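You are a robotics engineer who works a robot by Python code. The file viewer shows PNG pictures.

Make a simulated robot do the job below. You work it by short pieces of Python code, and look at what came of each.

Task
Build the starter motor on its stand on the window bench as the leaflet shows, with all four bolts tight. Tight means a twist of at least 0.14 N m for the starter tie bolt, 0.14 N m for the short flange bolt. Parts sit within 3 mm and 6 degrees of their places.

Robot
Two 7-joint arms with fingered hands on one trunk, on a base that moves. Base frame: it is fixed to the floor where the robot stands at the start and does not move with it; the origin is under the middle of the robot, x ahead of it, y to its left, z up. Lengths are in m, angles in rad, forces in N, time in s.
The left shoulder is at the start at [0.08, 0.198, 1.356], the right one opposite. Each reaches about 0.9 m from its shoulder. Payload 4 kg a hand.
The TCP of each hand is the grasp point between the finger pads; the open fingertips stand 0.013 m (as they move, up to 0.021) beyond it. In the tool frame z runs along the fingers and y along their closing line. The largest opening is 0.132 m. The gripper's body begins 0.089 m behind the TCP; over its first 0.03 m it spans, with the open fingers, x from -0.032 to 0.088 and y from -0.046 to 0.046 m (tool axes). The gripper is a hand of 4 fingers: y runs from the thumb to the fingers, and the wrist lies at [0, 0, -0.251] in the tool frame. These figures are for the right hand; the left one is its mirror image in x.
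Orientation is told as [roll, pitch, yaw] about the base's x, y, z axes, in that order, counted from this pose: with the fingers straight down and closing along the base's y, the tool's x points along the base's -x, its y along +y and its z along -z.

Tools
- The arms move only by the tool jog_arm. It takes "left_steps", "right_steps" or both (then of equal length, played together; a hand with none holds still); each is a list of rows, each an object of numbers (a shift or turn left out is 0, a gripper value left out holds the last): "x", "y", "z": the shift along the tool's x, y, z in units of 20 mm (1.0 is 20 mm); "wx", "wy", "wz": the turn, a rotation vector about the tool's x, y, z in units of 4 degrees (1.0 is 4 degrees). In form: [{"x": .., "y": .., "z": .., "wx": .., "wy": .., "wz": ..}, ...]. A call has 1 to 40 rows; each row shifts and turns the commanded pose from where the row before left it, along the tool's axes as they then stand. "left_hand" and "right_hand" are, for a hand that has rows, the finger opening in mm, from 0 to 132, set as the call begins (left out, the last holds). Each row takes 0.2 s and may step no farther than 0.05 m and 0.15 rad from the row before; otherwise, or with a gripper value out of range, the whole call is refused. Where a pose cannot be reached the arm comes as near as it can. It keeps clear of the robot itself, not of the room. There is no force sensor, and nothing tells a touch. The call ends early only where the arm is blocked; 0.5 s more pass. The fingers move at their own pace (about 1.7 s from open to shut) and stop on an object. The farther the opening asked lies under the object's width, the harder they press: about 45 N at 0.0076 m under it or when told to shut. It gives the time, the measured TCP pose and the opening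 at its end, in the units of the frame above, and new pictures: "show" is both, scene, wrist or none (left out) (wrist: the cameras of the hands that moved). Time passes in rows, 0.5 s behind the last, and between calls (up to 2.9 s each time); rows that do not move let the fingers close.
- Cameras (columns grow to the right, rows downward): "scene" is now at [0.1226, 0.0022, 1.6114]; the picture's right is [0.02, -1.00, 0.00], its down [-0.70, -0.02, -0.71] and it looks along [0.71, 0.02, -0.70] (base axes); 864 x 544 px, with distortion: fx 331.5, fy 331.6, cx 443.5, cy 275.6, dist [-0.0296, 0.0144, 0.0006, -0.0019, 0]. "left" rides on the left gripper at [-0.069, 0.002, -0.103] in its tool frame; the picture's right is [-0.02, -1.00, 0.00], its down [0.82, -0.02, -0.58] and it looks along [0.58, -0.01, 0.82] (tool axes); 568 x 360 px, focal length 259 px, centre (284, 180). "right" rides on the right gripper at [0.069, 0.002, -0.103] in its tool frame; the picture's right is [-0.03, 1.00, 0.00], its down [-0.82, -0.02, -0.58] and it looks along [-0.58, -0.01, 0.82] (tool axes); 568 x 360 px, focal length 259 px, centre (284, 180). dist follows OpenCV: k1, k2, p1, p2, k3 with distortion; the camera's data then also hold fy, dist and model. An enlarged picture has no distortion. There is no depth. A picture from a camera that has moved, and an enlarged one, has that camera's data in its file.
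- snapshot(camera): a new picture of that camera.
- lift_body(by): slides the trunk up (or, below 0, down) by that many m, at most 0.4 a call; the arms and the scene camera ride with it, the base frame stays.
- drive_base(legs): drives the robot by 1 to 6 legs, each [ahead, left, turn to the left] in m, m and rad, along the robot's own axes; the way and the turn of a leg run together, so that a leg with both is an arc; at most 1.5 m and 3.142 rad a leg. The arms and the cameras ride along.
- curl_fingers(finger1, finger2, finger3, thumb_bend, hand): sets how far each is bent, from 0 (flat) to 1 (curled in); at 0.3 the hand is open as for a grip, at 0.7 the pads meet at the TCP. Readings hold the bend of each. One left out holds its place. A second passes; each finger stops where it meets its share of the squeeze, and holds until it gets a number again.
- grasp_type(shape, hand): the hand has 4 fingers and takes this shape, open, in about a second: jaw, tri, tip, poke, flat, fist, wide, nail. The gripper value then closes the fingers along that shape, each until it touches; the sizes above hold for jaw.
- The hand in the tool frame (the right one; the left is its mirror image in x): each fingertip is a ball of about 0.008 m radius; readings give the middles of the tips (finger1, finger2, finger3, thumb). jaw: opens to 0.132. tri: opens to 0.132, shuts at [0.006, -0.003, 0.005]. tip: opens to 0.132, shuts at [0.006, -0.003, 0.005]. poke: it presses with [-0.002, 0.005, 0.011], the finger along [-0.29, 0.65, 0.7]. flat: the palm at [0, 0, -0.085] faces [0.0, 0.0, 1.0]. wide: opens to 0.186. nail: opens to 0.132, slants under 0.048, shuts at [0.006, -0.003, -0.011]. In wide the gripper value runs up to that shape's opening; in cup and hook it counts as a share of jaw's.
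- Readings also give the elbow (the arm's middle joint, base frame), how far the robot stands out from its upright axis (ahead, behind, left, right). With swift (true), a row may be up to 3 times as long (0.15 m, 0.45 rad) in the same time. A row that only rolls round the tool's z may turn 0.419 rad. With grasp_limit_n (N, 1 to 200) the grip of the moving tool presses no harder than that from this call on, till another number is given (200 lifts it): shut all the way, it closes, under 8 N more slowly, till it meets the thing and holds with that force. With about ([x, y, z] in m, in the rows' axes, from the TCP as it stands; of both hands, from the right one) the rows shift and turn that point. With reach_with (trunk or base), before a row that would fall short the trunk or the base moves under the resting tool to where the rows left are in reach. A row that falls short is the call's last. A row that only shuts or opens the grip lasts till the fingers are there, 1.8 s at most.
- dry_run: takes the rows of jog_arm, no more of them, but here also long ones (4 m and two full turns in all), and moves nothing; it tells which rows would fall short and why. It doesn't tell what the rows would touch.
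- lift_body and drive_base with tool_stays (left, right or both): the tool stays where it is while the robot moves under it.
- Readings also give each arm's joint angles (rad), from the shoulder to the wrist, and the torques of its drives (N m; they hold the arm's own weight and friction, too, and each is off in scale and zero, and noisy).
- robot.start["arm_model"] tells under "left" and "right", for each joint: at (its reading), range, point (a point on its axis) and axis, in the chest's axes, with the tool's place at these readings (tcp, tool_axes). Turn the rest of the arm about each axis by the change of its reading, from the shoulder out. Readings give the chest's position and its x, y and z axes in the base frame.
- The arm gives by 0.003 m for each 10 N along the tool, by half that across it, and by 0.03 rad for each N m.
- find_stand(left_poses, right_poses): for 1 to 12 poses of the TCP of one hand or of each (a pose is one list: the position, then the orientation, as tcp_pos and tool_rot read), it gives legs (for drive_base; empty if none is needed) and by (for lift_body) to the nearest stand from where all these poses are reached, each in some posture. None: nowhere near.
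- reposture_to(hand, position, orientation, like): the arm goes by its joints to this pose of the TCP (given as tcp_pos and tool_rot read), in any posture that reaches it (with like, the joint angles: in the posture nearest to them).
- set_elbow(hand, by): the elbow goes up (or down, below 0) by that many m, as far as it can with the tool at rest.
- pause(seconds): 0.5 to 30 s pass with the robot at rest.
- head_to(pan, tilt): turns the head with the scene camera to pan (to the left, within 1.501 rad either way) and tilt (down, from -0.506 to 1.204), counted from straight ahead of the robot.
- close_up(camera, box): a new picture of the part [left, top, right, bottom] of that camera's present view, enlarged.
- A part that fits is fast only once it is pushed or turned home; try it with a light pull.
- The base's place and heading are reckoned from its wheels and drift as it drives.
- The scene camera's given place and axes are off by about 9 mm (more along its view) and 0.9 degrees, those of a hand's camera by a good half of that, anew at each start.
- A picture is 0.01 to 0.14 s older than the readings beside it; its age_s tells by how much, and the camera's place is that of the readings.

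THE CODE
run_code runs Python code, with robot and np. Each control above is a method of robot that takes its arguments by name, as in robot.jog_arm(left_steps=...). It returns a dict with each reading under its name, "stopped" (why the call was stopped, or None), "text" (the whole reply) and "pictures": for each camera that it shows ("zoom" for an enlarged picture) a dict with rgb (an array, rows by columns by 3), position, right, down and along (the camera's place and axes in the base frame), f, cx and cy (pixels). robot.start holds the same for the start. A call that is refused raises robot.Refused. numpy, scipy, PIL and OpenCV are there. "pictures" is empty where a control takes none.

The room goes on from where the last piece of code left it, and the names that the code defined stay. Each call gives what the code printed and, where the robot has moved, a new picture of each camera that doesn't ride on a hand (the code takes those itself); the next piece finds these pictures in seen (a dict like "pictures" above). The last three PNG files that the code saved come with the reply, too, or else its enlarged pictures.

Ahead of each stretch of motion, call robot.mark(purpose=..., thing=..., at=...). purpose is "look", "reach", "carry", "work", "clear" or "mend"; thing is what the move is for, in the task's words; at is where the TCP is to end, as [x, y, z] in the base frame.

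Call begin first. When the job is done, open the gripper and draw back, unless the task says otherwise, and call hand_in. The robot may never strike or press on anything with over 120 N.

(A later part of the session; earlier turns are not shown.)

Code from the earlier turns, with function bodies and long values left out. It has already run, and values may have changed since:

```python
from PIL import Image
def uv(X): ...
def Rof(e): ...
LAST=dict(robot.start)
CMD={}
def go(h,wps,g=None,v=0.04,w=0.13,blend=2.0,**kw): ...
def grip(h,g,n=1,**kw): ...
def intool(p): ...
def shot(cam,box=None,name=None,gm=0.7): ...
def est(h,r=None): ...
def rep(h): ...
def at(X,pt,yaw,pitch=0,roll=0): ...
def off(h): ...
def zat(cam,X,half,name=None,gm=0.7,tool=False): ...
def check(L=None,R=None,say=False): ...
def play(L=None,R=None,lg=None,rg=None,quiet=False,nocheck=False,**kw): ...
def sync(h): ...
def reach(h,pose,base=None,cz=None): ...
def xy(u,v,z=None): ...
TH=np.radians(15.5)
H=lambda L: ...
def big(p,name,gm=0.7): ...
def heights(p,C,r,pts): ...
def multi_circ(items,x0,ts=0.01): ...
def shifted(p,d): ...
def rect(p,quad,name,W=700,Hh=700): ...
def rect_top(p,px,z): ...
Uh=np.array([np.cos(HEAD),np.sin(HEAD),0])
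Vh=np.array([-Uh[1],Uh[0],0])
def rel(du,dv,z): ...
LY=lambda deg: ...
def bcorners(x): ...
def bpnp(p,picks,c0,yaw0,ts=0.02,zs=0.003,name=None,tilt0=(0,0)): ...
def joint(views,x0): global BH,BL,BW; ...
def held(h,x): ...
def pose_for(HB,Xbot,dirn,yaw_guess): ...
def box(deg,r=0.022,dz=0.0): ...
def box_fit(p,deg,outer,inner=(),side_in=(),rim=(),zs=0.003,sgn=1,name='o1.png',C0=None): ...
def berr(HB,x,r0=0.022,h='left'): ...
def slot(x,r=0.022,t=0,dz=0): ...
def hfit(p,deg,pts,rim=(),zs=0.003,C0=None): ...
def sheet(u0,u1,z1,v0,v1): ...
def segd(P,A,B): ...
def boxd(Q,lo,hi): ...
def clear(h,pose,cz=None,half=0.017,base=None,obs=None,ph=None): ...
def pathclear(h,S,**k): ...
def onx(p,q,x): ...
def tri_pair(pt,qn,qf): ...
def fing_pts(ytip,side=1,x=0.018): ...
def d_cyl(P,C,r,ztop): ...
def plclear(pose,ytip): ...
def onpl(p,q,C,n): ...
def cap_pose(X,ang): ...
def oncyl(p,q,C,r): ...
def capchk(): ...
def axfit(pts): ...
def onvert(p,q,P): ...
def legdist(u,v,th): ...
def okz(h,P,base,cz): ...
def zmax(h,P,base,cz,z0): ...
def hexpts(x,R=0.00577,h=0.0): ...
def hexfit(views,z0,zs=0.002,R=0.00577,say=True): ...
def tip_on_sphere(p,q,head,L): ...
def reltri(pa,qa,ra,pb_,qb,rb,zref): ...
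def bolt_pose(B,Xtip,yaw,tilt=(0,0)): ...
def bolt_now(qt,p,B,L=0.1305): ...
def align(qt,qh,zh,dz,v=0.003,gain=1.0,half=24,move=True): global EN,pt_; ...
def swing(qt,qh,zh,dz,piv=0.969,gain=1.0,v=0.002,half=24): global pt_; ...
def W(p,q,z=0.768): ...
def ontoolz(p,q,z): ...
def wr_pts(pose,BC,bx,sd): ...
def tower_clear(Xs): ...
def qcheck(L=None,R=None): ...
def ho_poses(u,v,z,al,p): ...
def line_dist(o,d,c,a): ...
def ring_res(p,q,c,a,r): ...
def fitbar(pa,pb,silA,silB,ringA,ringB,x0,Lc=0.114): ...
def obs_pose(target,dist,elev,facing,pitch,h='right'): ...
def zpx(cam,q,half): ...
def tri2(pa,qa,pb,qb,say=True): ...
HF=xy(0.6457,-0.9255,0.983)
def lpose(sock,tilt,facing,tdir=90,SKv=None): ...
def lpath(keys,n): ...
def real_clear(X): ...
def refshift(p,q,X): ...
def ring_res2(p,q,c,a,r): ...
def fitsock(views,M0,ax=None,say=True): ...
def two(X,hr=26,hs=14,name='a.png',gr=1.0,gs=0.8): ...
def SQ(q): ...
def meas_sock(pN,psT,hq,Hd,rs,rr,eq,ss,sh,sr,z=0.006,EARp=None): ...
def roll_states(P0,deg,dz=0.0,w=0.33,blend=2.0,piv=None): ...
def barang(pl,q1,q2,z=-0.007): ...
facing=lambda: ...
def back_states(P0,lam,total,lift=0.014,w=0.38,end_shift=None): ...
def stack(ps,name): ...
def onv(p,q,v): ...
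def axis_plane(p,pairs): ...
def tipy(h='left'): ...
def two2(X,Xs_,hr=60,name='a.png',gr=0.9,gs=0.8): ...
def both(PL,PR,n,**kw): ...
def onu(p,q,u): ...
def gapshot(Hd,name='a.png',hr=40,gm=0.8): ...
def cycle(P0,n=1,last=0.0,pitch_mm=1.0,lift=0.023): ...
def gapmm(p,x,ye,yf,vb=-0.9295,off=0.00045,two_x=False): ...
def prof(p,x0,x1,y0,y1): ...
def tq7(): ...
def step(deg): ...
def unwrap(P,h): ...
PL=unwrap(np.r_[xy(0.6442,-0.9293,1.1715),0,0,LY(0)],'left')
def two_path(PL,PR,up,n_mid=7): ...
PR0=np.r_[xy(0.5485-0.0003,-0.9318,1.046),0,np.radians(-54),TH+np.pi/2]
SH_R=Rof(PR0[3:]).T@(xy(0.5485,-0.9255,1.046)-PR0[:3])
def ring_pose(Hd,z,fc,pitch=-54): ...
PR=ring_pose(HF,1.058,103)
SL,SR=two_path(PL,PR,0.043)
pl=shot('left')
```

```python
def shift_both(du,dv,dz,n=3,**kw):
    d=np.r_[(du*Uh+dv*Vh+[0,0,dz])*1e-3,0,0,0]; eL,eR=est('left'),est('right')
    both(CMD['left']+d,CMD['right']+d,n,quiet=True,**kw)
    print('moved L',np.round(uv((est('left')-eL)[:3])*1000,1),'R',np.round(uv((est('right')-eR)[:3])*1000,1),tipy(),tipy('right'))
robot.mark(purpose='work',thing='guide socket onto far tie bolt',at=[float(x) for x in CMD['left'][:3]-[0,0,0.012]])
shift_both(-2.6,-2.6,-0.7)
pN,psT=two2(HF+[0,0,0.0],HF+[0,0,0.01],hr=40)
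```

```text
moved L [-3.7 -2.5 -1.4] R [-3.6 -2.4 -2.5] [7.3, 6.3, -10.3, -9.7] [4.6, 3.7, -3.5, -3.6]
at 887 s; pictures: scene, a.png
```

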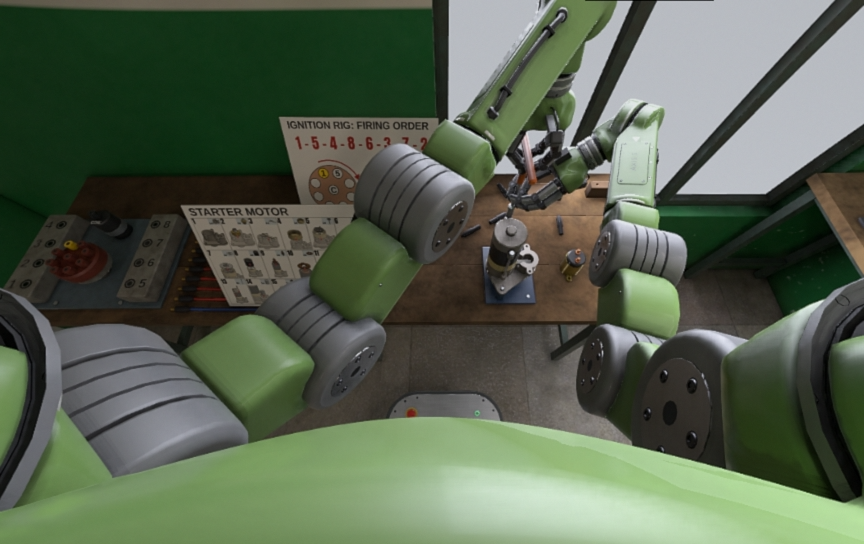

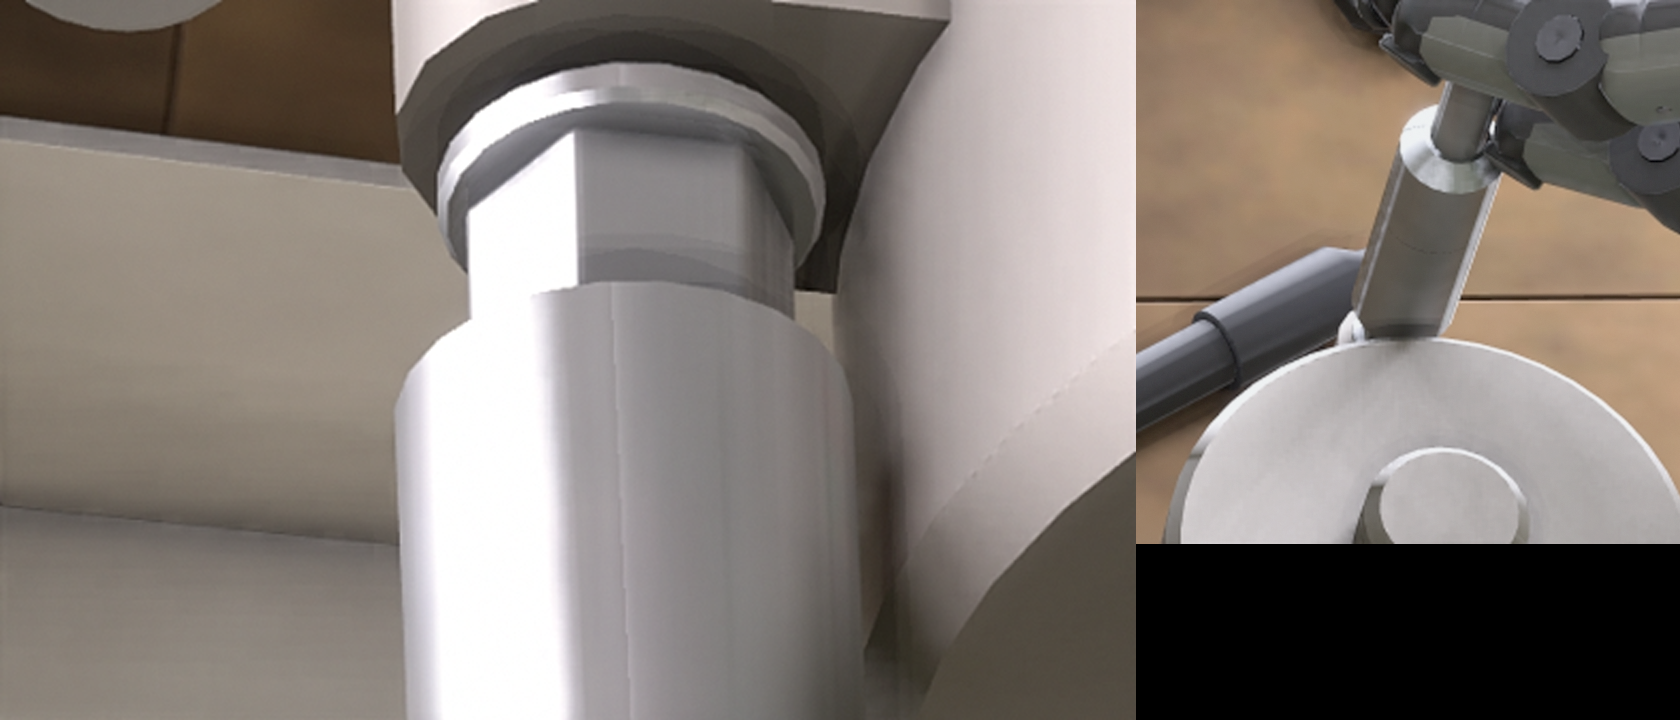

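```python
def lower_both(dzL,dzR,du=0,dv=0,n=4):
    f=(1-np.cos(np.linspace(0,np.pi,n+1)[1:]))/2; g=np.clip(np.arange(1,n+1)/1.5,0,1); d=(du*Uh+dv*Vh)*1e-3
    SL=np.array([CMD['left']+np.r_[d*b-[0,0,dzL*1e-3*a],0,0,0] for a,b in zip(f,g)]); SR=np.array([CMD['right']+np.r_[d*b-[0,0,dzR*1e-3*a],0,0,0] for a,b in zip(f,g)])
    play(L=SL,R=SR,quiet=True); print(uv(est('left')[:3]),uv(est('right')[:3]),tipy(),tipy('right'))
lower_both(10,6.5,dv=-0.5,n=5)
pN,psT=two2(HF+[0,0,-0.006],HF+[0,0,0.01],hr=40)
```

```text
[ 0.6412 -0.9315  1.1597] [ 0.6435 -0.9359  1.0459] [9.1, 8.1, -9.9, -8.7] [4.6, 5.0, -4.2, -5.0]
at 889 s; pictures: scene, a.png
```

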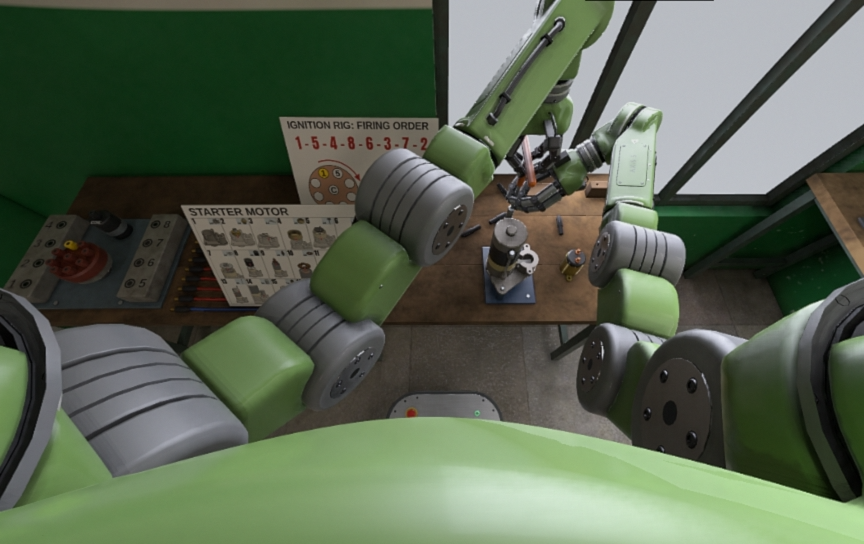

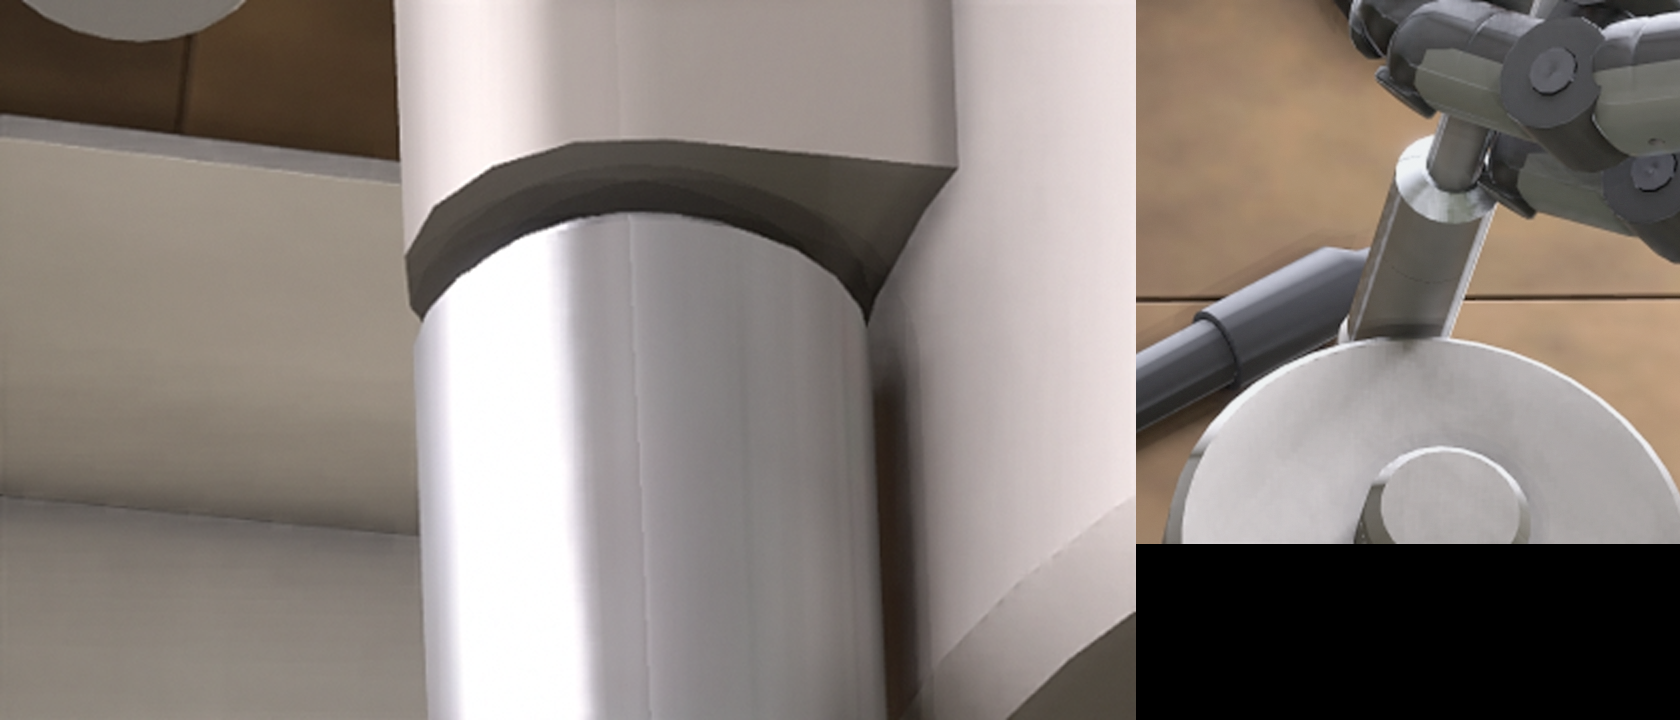

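```python
def start_stroke(du,dv,dz,deg,dvR=0.0,dzR=0.0):
    PL=CMD['left'].copy(); PL[:3]+=(du*Uh+dv*Vh+[0,0,dz])*1e-3
    f=np.array([0,0.25,0.75,1]); S=CMD['left']+np.outer(f,PL-CMD['left'])
    S=np.vstack([S,roll_states(PL,-deg,dz=-0.001*(deg-35)/360,w=0.4)])
    PR=CMD['right'].copy(); PR[:3]+=(dvR*Vh+[0,0,dzR])*1e-3
    return S,CMD['right']+np.outer(f,PR-CMD['right'])
S,SR=start_stroke(0,4.5,9.5,160,dvR=0.8)
gF0=zat('right',HF-[0,0,0.010],40)
robot.mark(purpose='work',thing='turn far tie bolt with the wrench',at=[float(x) for x in S[-1][:3]])
C1=cycle(S[-1],1); 
play(L=np.vstack([S,C1]),R=SR,lg=40,swift=True)
pl=shot('left'); big(pl,'l.png'); gF1=zat('right',HF-[0,0,0.010],40)
Image.fromarray(np.hstack([gF0['rgb'],gF1['rgb']])).save('a.png'); print(facing(),tipy(),tipy('right'))
```

```text
left t 897.9 pos [ 0.8658 -0.7214  1.168 ] rot [-0.     -0.001   0.6225] err mm [-0.5  1.3 -1.4] mrad [-0. -1.  0.] grip 0.0413
   q [-0.656, 0.777, 0.733, 0.501, 1.136, -2.686, -2.566] tq [0.27, 18.26, 13.69, 5.74, 0.08, -0.04, 0.02] elbow [0.5912, -0.6088, 1.3257] chest z 1.4171
right t 897.9 pos [ 0.8699 -0.7276  1.0468] rot [ 0.011  -0.9383  2.0632] err mm [-0.5  0.3 -4. ] mrad [11.  4. -5.] grip 0.0
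   q [0.309, 0.374, 0.789, 0.426, 2.854, 2.707, -1.48] tq [-0.54, 14.76, 12.61, 5.25, 0.7, 0.91, -0.02] elbow [0.6615, -0.8933, 1.2286] chest z 1.4171
-159.98934148112414 [27.7, 28.1, -28.7, -27.7] [5.0, 5.0, -3.5, -3.5]
at 898 s; pictures: scene, l.png, a.png
```

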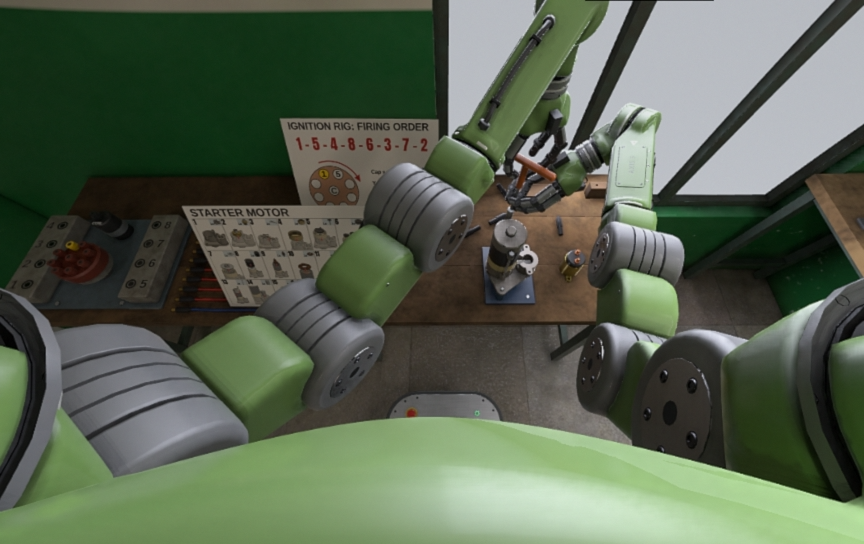

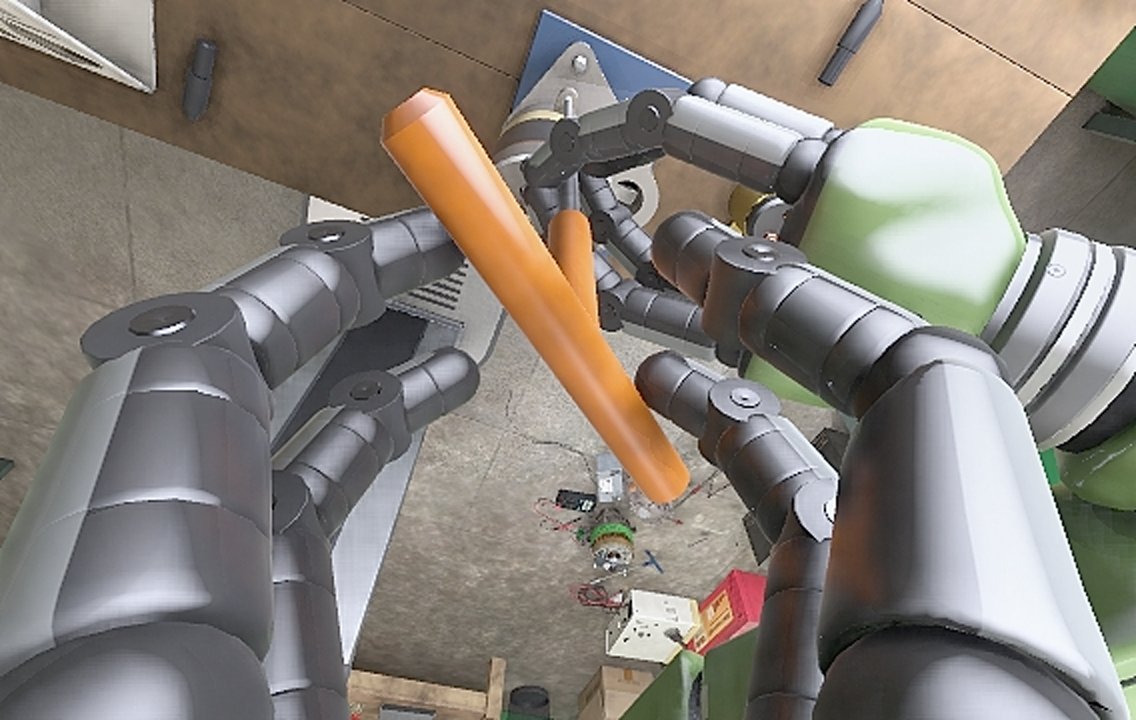

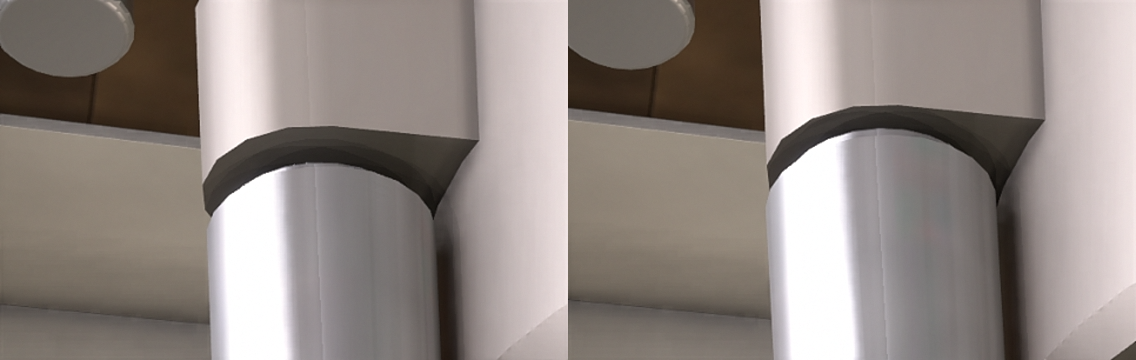

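```python
S=cycle(CMD['left'],3); 
play(L=S,swift=True); sync('right'); print(facing(),tq7(),tipy(),tipy('right'))
gF2=zat('right',HF-[0,0,0.010],40); pn=shot('right',[284,0,568,120])
Image.fromarray(np.hstack([gF2['rgb'],pn['rgb']])).save('a.png')
pl=shot('left'); big(pl,'l.png')
```

```text
left t 911.9 pos [ 0.8696 -0.7255  1.1832] rot [-0.0396 -0.025   0.6279] err mm [ 3.4 -2.8 15.2] mrad [-40. -25.   6.] grip 0.0399
   q [-0.658, 0.759, 0.719, 0.569, 1.119, -2.665, -2.576] tq [2.17, -0.38, -2.41, -3.33, -0.49, -1.17, 0.05] elbow [0.5933, -0.6114, 1.328] chest z 1.4281
-159.67765828166404 0.05 [24.6, 21.9, -26.2, -21.9] [4.1, 3.0, -5.6, -4.1]
at 912 s; pictures: scene, a.png, l.png
```

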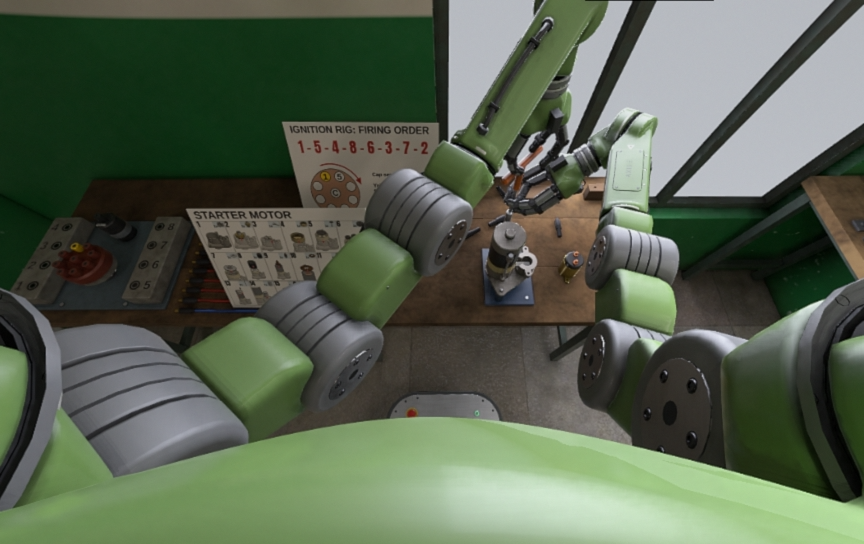

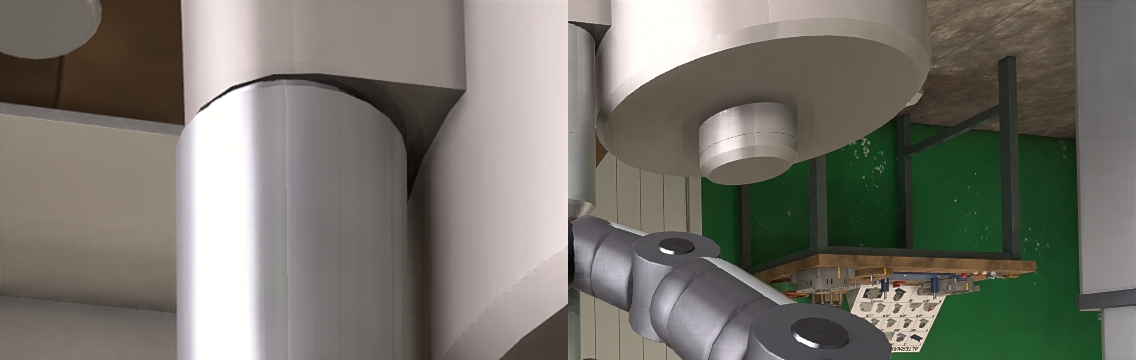

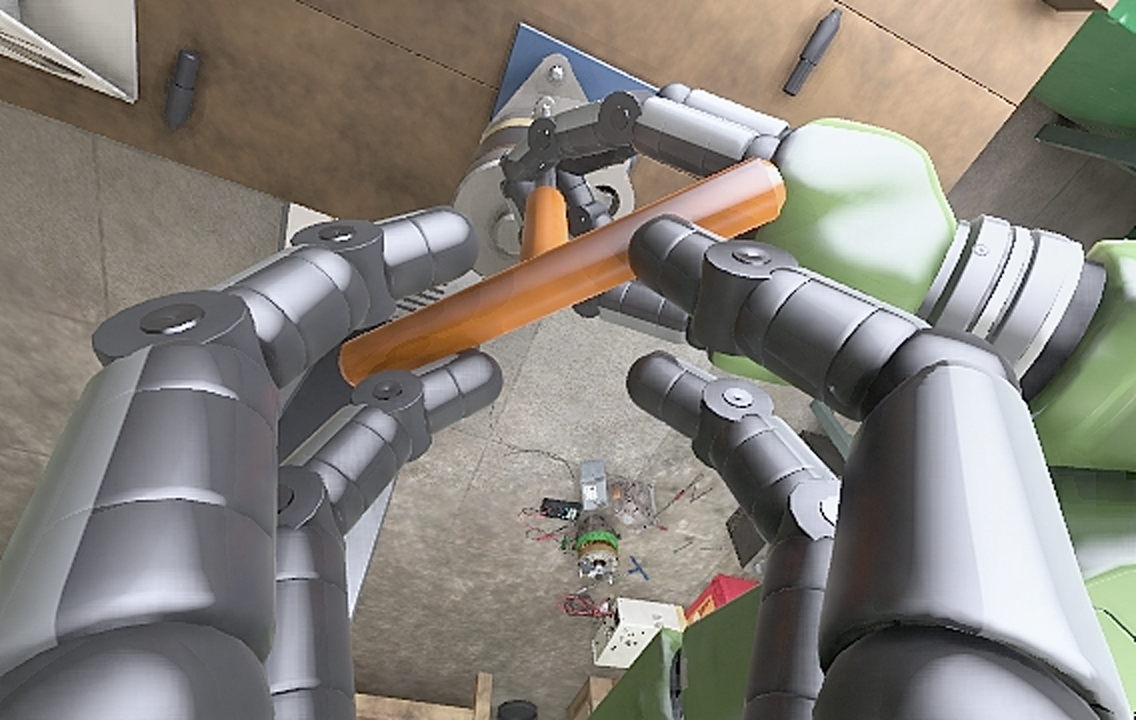

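```python
P=CMD['left'].copy(); P[2]+=0.026
robot.mark(purpose='mend',thing='lift fingers off the wrench bar',at=[float(x) for x in P[:3]])
go('left',[P],v=0.01,blend=1.0); sync('right'); rep('right'); print(tipy(),tipy('right'))
gF2=zat('right',HF-[0,0,0.010],24); big(gF2,'a.png')
pl=shot('left'); big(pl,'l.png'); pr=shot('right'); big(pr,'r.png')
```

```text
left t 913.3 pos [ 0.8652 -0.7214  1.1919] rot [-0.0018 -0.      0.625 ] err mm [-1.1  1.3 -2.1] mrad [-2. -0.  3.] grip 0.0383
   q [-0.656, 0.787, 0.768, 0.469, 1.164, -2.716, -2.536] tq [0.52, 19.2, 13.85, 5.58, 0.1, -0.05, -0.03] elbow [0.592, -0.6108, 1.3429] chest z 1.4288
right t 913.3 pos [ 0.8701 -0.7281  1.047 ] rot [ 0.007  -0.9417  2.0674] err mm [0. 0. 0.] mrad [0. 0. 0.] grip 0.0
   q [0.311, 0.389, 0.705, 0.492, 2.859, 2.702, -1.48] tq [-1.67, 14.4, 12.27, 5.21, 0.88, 0.8, 0.07] elbow [0.6594, -0.8939, 1.2308] chest z 1.4288
[26.7, 25.9, -26.2, -26.1] [4.1, 3.4, -4.6, -4.1]
at 913 s; pictures: scene, a.png, l.png, r.png
```

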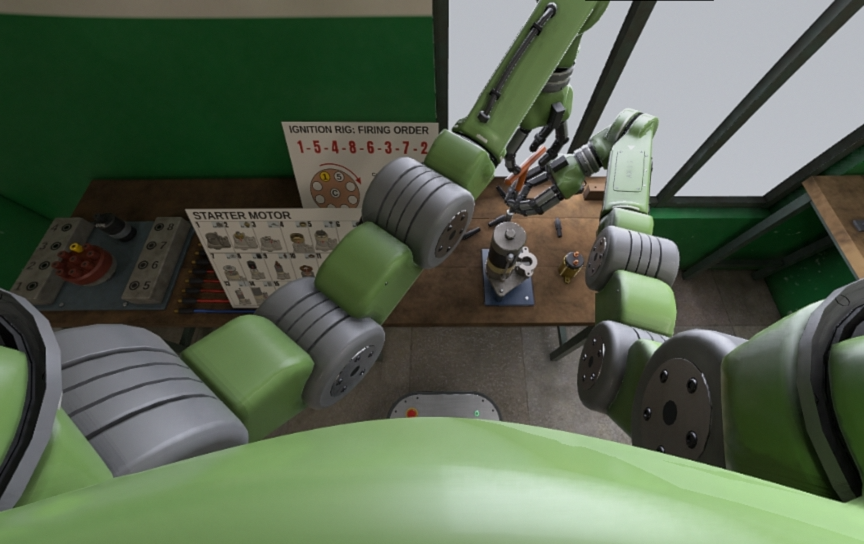

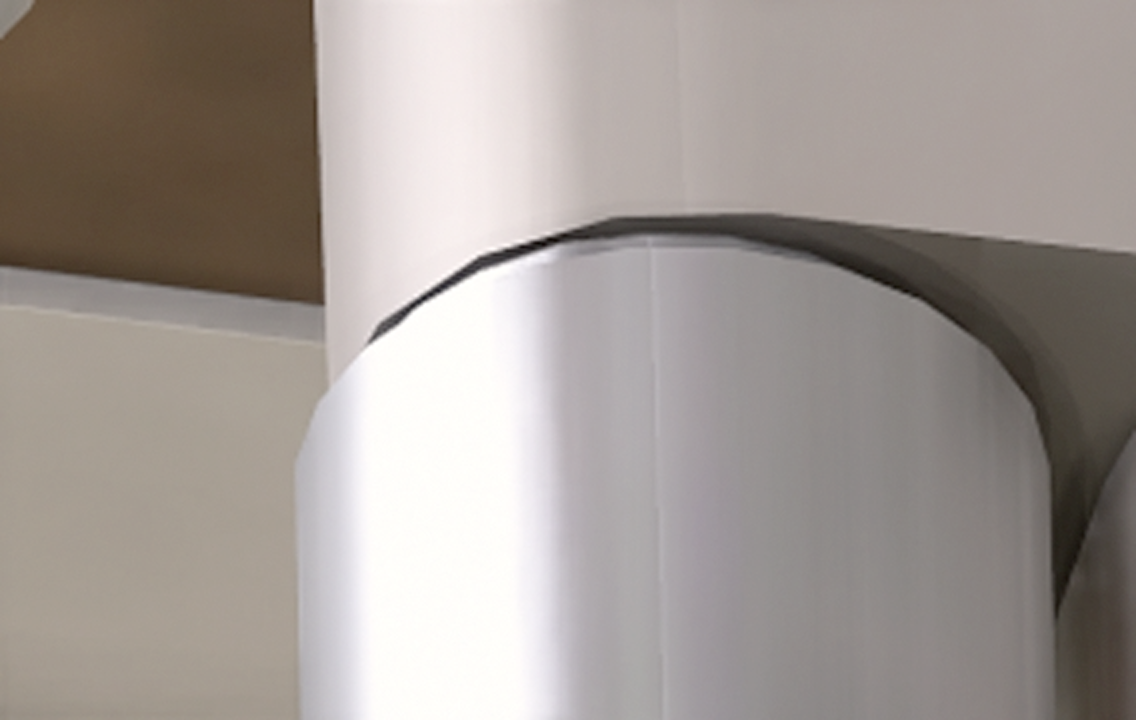

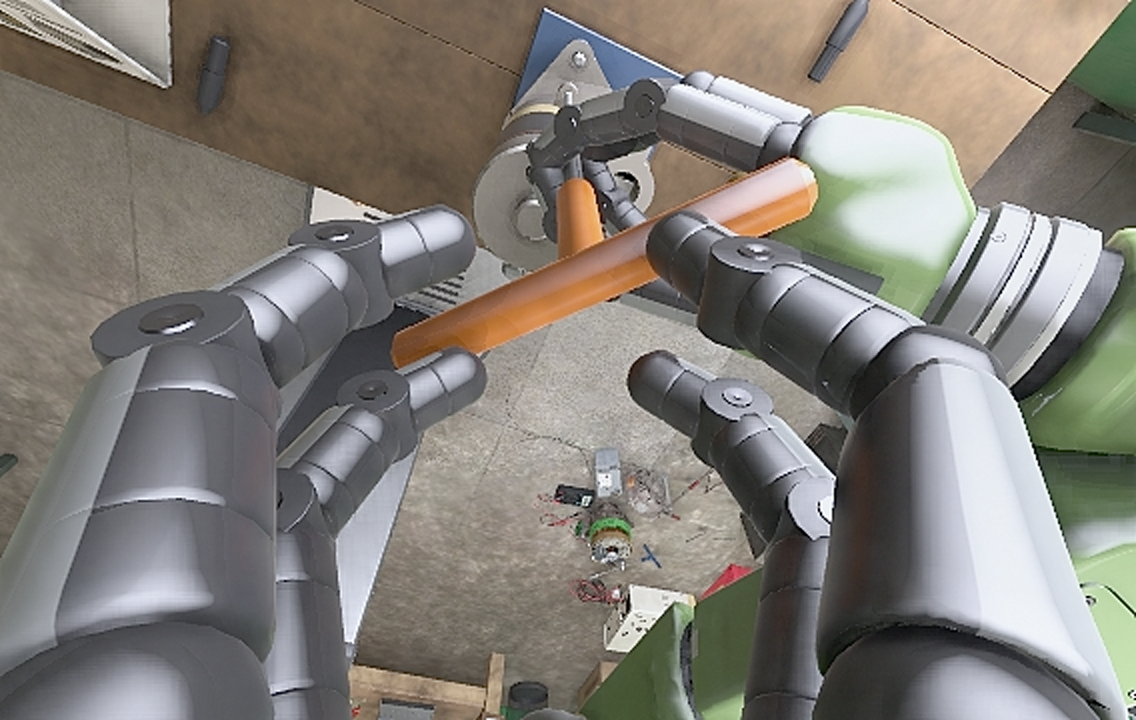

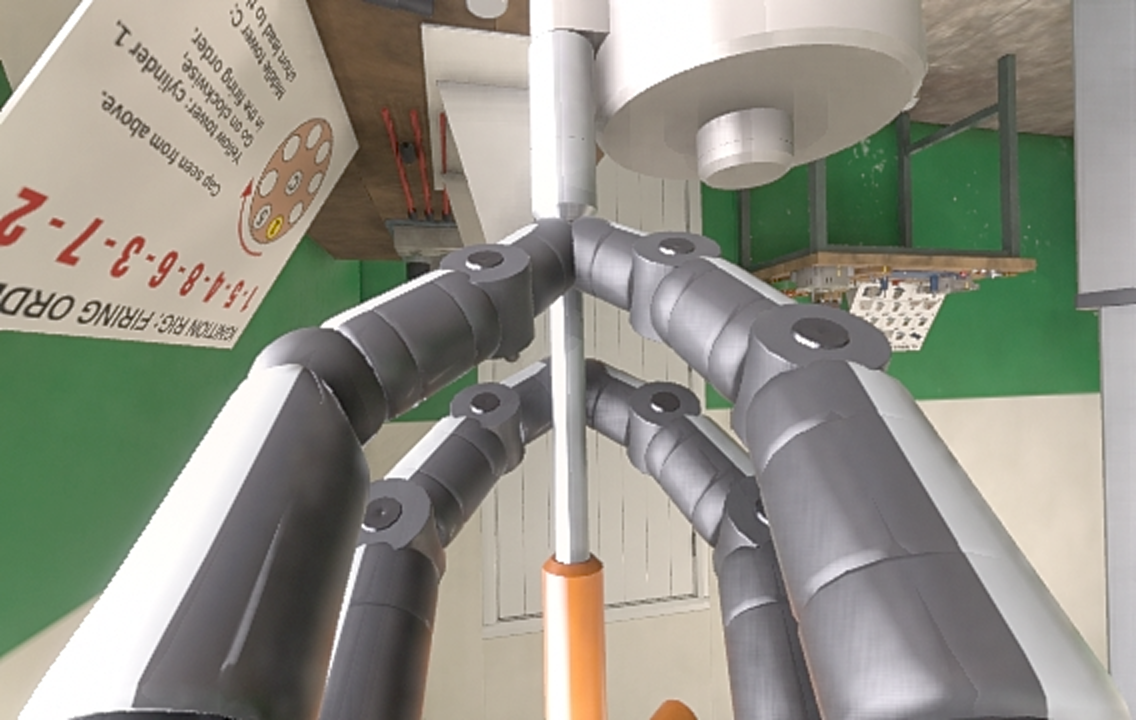

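```python
import inspect
rep(LAST) if False else None
print({k:v for k,v in LAST.items() if k not in ('pictures','text')})
```

```text
{'stopped': None, 't': 913.3, 'left_tcp_pos': [0.8665, -0.7219, 1.1913], 'left_tool_rot': [-0.001, 0.001, 0.625], 'left_grip_width': 0.0383, 'left_shape': 'tip', 'left_bend': [0.59, 0.59, 0.59, 0.58], 'left_fingertips': [[-0.018, 0.0267, 0.0053], [0.0178, 0.0259, 0.0048], [0.0182, -0.0262, 0.0045], [-0.0193, -0.0261, 0.0049]], 'left_joint angles': [-0.656, 0.787, 0.768, 0.469, 1.164, -2.716, -2.536], 'left_joint torques': [0.52, 19.2, 13.85, 5.58, 0.1, -0.05, -0.03], 'left_elbow': [0.592, -0.6108, 1.3429], 'right_tcp_pos': [0.8706, -0.7281, 1.0462], 'right_tool_rot': [0.008, -0.942, 2.067], 'right_grip_width': 0.0, 'right_shape': 'tip', 'right_bend': [0.71, 0.72, 0.71, 0.7], 'right_fingertips': [[0.0172, 0.0041, 0.0068], [-0.0181, 0.0034, 0.0054], [-0.0183, -0.0046, 0.0064], [0.0186, -0.0041, 0.0063]], 'right_joint angles': [0.311, 0.389, 0.705, 0.492, 2.859, 2.702, -1.48], 'right_joint torques': [-1.67, 14.4, 12.27, 5.21, 0.88, 0.8, 0.07], 'right_elbow': [0.6594, -0.8939, 1.2308], 'trunk travel left (down, up)': [-0.838, 0.002], 'robot x, y, heading': [0.2969, -0.7117, 0.265], 'stands out': [0.65, 0.275, 0.29, 0.426], 'chest position': [0.3059, -0.7135, 1.4288], 'chest axes': [[0.9643, 0.2648, -0.0031], [-0.2648, 0.9643, 0.0018], [0.0035, -0.0009, 1.0]], 'head pan, tilt': [-0.002, 1.148], 'arm_model': {'left': {'at': [0.05411, -0.78889, 1.61548, 1.13254, 1.03323, -2.56302, 2.54993], 'range': [[-1.8675, 1.8675], [-1.15192, 2.16421], [-0.45379, 1.65806], [0.03491, 2.56563], [-2.86234, 2.86234], [-2.86234, 2.86234], [-3.00197, 3.00197]], 'point': [[0.0785, 0.1974, 0.1003], [0.0786, 0.1974, 0.0002], [-0.0403, 0.1909, -0.1182], [0.1075, 0.199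, -0.2053], [0.2114, 0.2046, -0.2016], [0.4031, 0.215, -0.1228], [0.4032, 0.2151, -0.1928]], 'axis': [[-0.001, -0.0001, 1.0], [0.0541, -0.9985, -0.0001], [0.0541, -0.9985, -0.0001], [0.0541, -0.9985, -0.0001], [-0.9238, -0.0501, -0.3796], [-0.72, -0.4831, 0.4982], [-0.002, -0.001, 1.0]], 'slides': [False, False, False, False, False, False, False], 'tcp': [0.4036, 0.2152, -0.3742], 'tool_axes': [[-1.0, 0.0005, -0.002], [0.0005, 1.0, 0.001], [0.002, 0.001, -1.0]]}, 'right': {'at': [-0.22113, -0.91612, 1.63642, 1.33989, 1.84708, 2.86007, 0.49742], 'range': [[-1.8675, 1.8675], [-1.15192, 2.16421], [-0.45379, 1.65806], [0.03491, 2.56563], [-2.86234, 2.86234], [-2.86234, 2.86234], [-3.00197, 3.00197]], 'point': [[0.0785, -0.1977, 0.1002], [0.0786, -0.1977, 0.0002], [-0.0513, -0.2269, -0.1022], [0.0834, -0.1966, -0.2045], [0.1839, -0.174, -0.1903], [0.3625, -0.1339, -0.0925], [0.3626, -0.1338, -0.1625]], 'axis': [[0.001, 0.0001, -1.0], [0.2194, -0.9756, 0.0001], [0.2194, -0.9756, 0.0001], [0.2194, -0.9756, 0.0001], [0.8606, 0.1935, 0.4711], [0.7616, 0.4133, -0.4992], [0.0011, 0.0003, -1.0]], 'slides': [False, False, False, False, False, False, False], 'tcp': [0.3628, -0.1338, -0.3439], 'tool_axes': [[-1.0, 0.0, -0.0011], [0.0, 1.0, 0.0003], [0.0011, 0.0003, -1.0]]}}, "left joints allow a turn about the tool's z of": [0.524, -5.76], 'left hand out of reach, approached as far as the arm can': 'row 14 (row 14: joint 3, 6 at its end (1 is at the shoulder); short by 0.018 m and 0.017 rad)', "right joints allow a turn about the tool's z of": [4.538, -1.396], 'right hand out of reach, approached as far as the arm can': "row 6 (row 6: the arm would meet the robot's body; short by 0.017 m and 0.017 rad)", 'stopped in row 16 (left hand)': "the arm was blocked (arm near the robot's body);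 the commanded pose is now the measured one", 'cut short': 'leg 1'}
at 913 s; pictures: none, as the robot has not moved
```

```python
pl=shot('left'); big(pl,'a.png')
ps=shot('scene'); big(ps,'b.png')
pr=shot('right'); big(pr,'c.png')
print(facing(), uv(est('left')[:3]), uv(est('right')[:3]))
```

```text
-159.84585426891488 [ 0.6409 -0.9264  1.1919] [ 0.6439 -0.9341  1.047 ]
at 913 s; pictures: a.png, b.png, c.png
```

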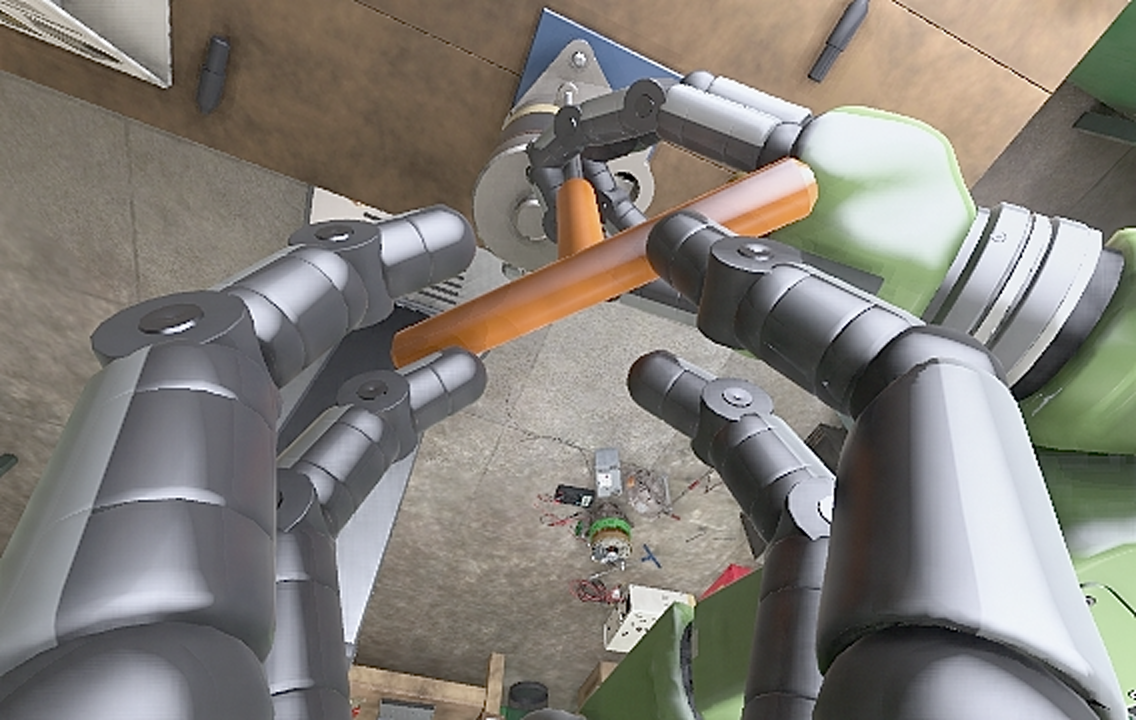

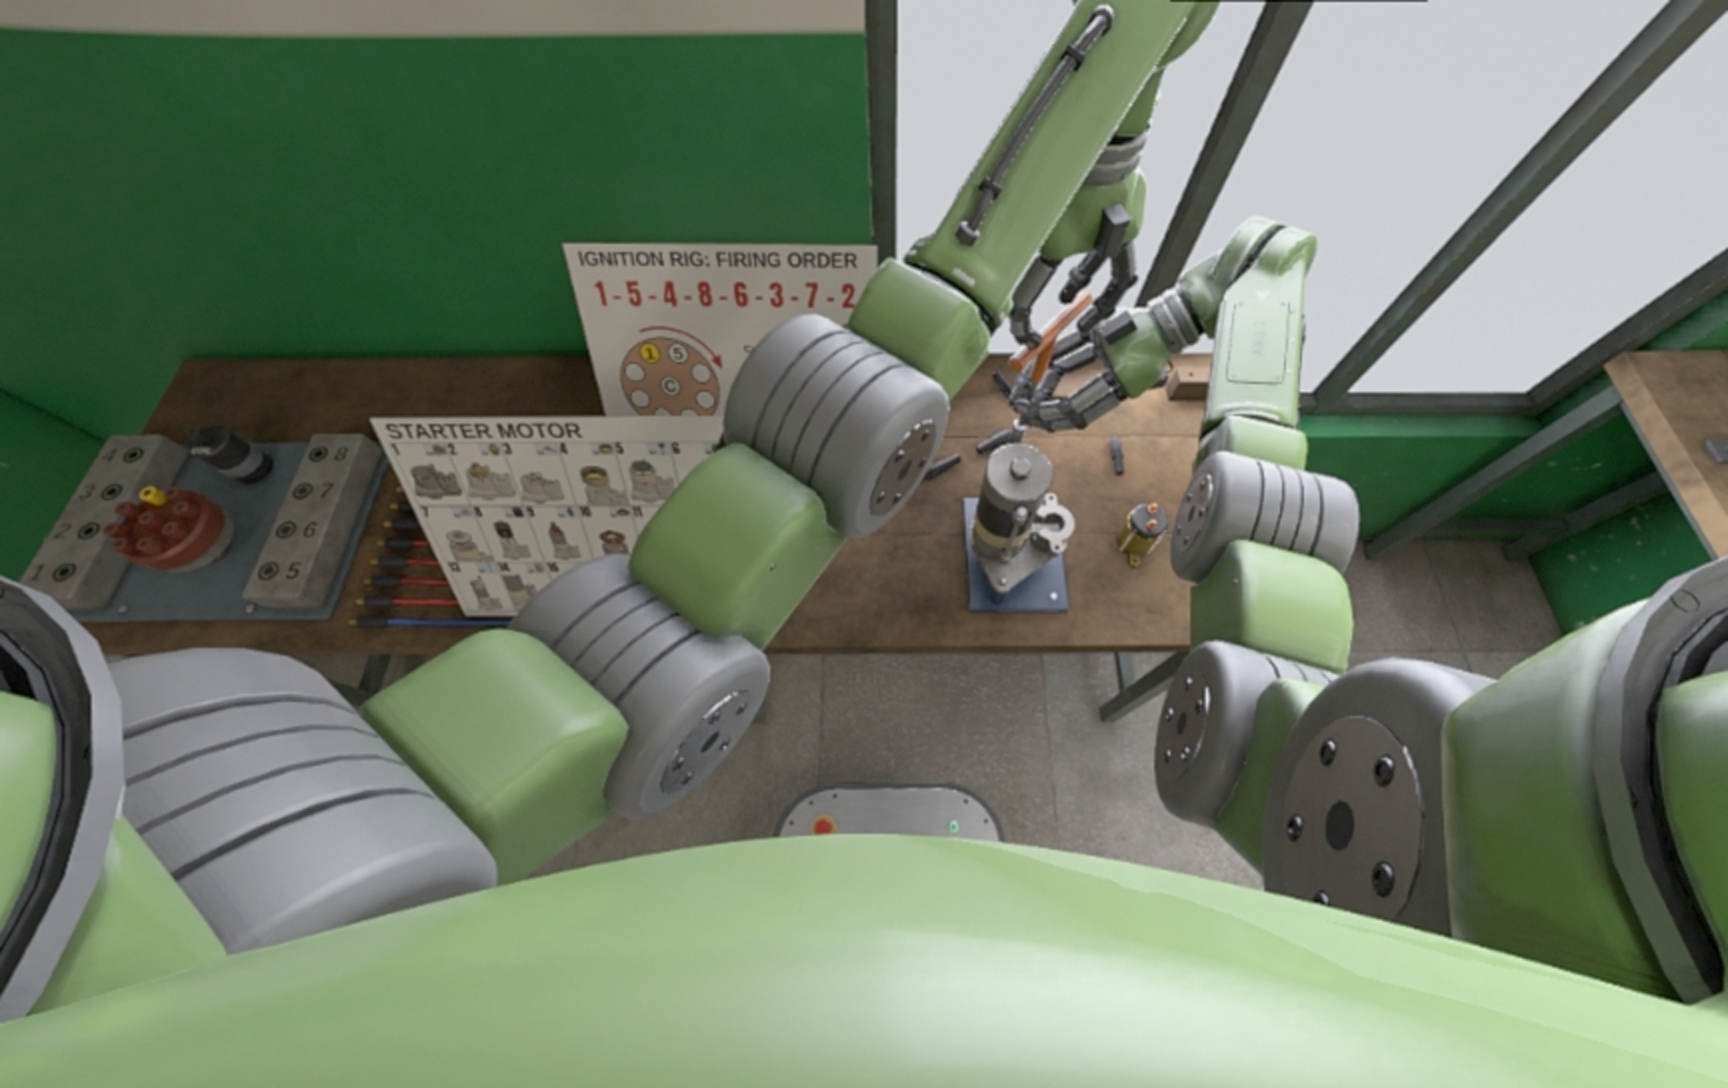

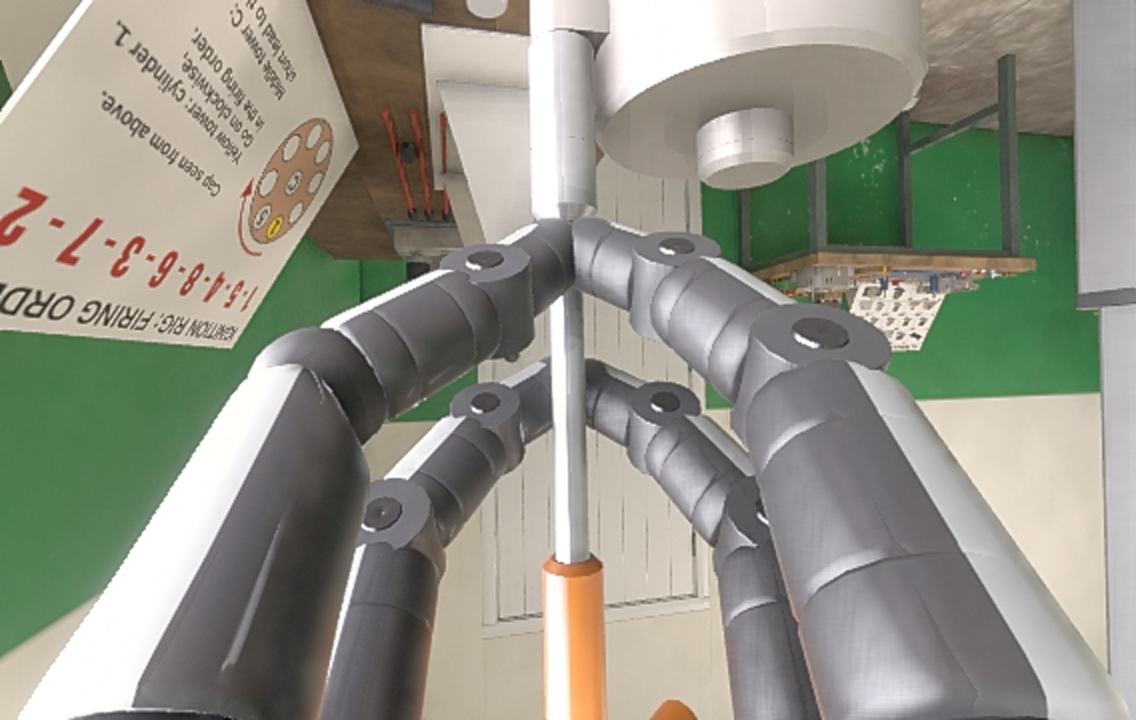

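```python
for z in (0.024,0.028,0.032): barang(pl,(397,349),(808,183),z)
a=zat('right',np.r_[xy(0.6457,-0.9255),0.974],40); big(a,'a.png',1.0)
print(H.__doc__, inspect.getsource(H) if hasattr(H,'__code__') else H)
```

```text
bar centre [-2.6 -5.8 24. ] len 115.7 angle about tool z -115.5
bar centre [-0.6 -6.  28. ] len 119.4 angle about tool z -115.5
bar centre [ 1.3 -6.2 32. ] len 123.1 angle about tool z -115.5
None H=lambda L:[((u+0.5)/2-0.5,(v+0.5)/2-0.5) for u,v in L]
at 913 s; pictures: a.png
```

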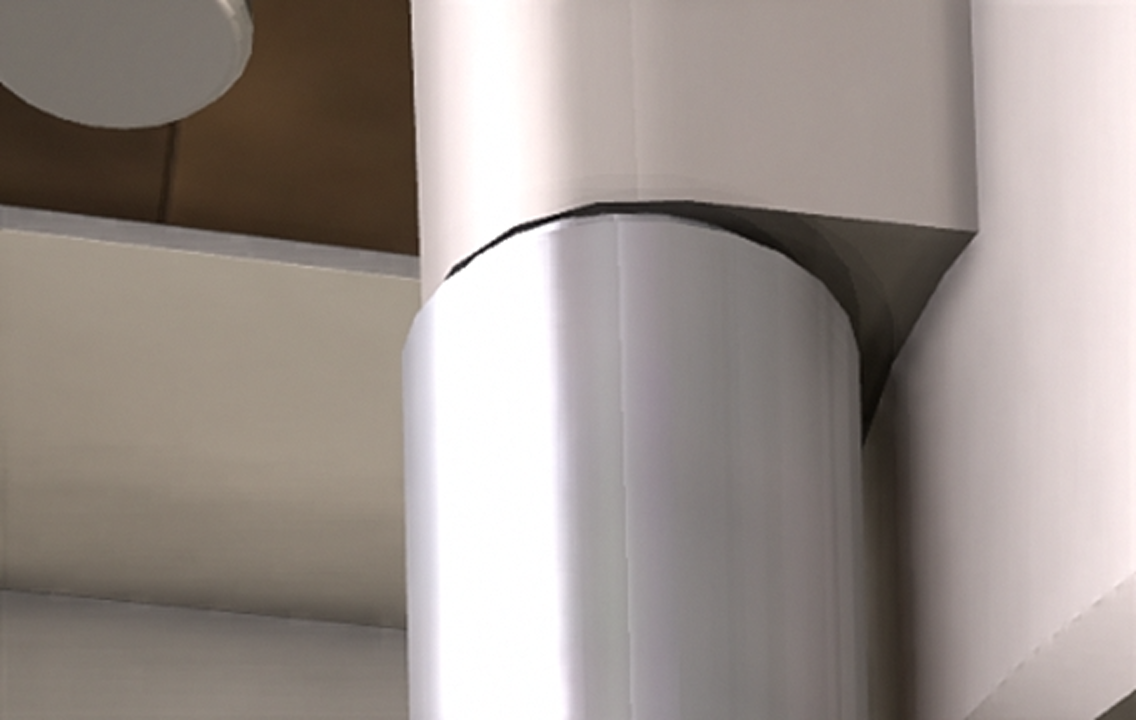

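```python
p=intool(pl); A=ontoolz(p,(397,349),0.0285); B=ontoolz(p,(808,183),0.0285); C=(A+B)/2
Cw=est('left')[:3]+Rof(est('left')[3:])@C
print(uv(Cw), CMD['left'], est('left'), off('left'))
print(uv(CMD['left'][:3]))
b=zat('scene',np.r_[xy(0.6457,-0.9255),1.08],60); big(b,'b.png',0.8)
```

```text
[ 0.6434 -0.9319  1.1634] [ 0.8662 -0.7227  1.194   0.      0.     -5.6609] [ 0.8652 -0.7214  1.1919 -0.0018 -0.      0.625 ] [-0.0011  0.0013 -0.0021 -0.0018 -0.      0.0027]
[ 0.6416 -0.9279  1.194 ]
at 913 s; pictures: b.png
```

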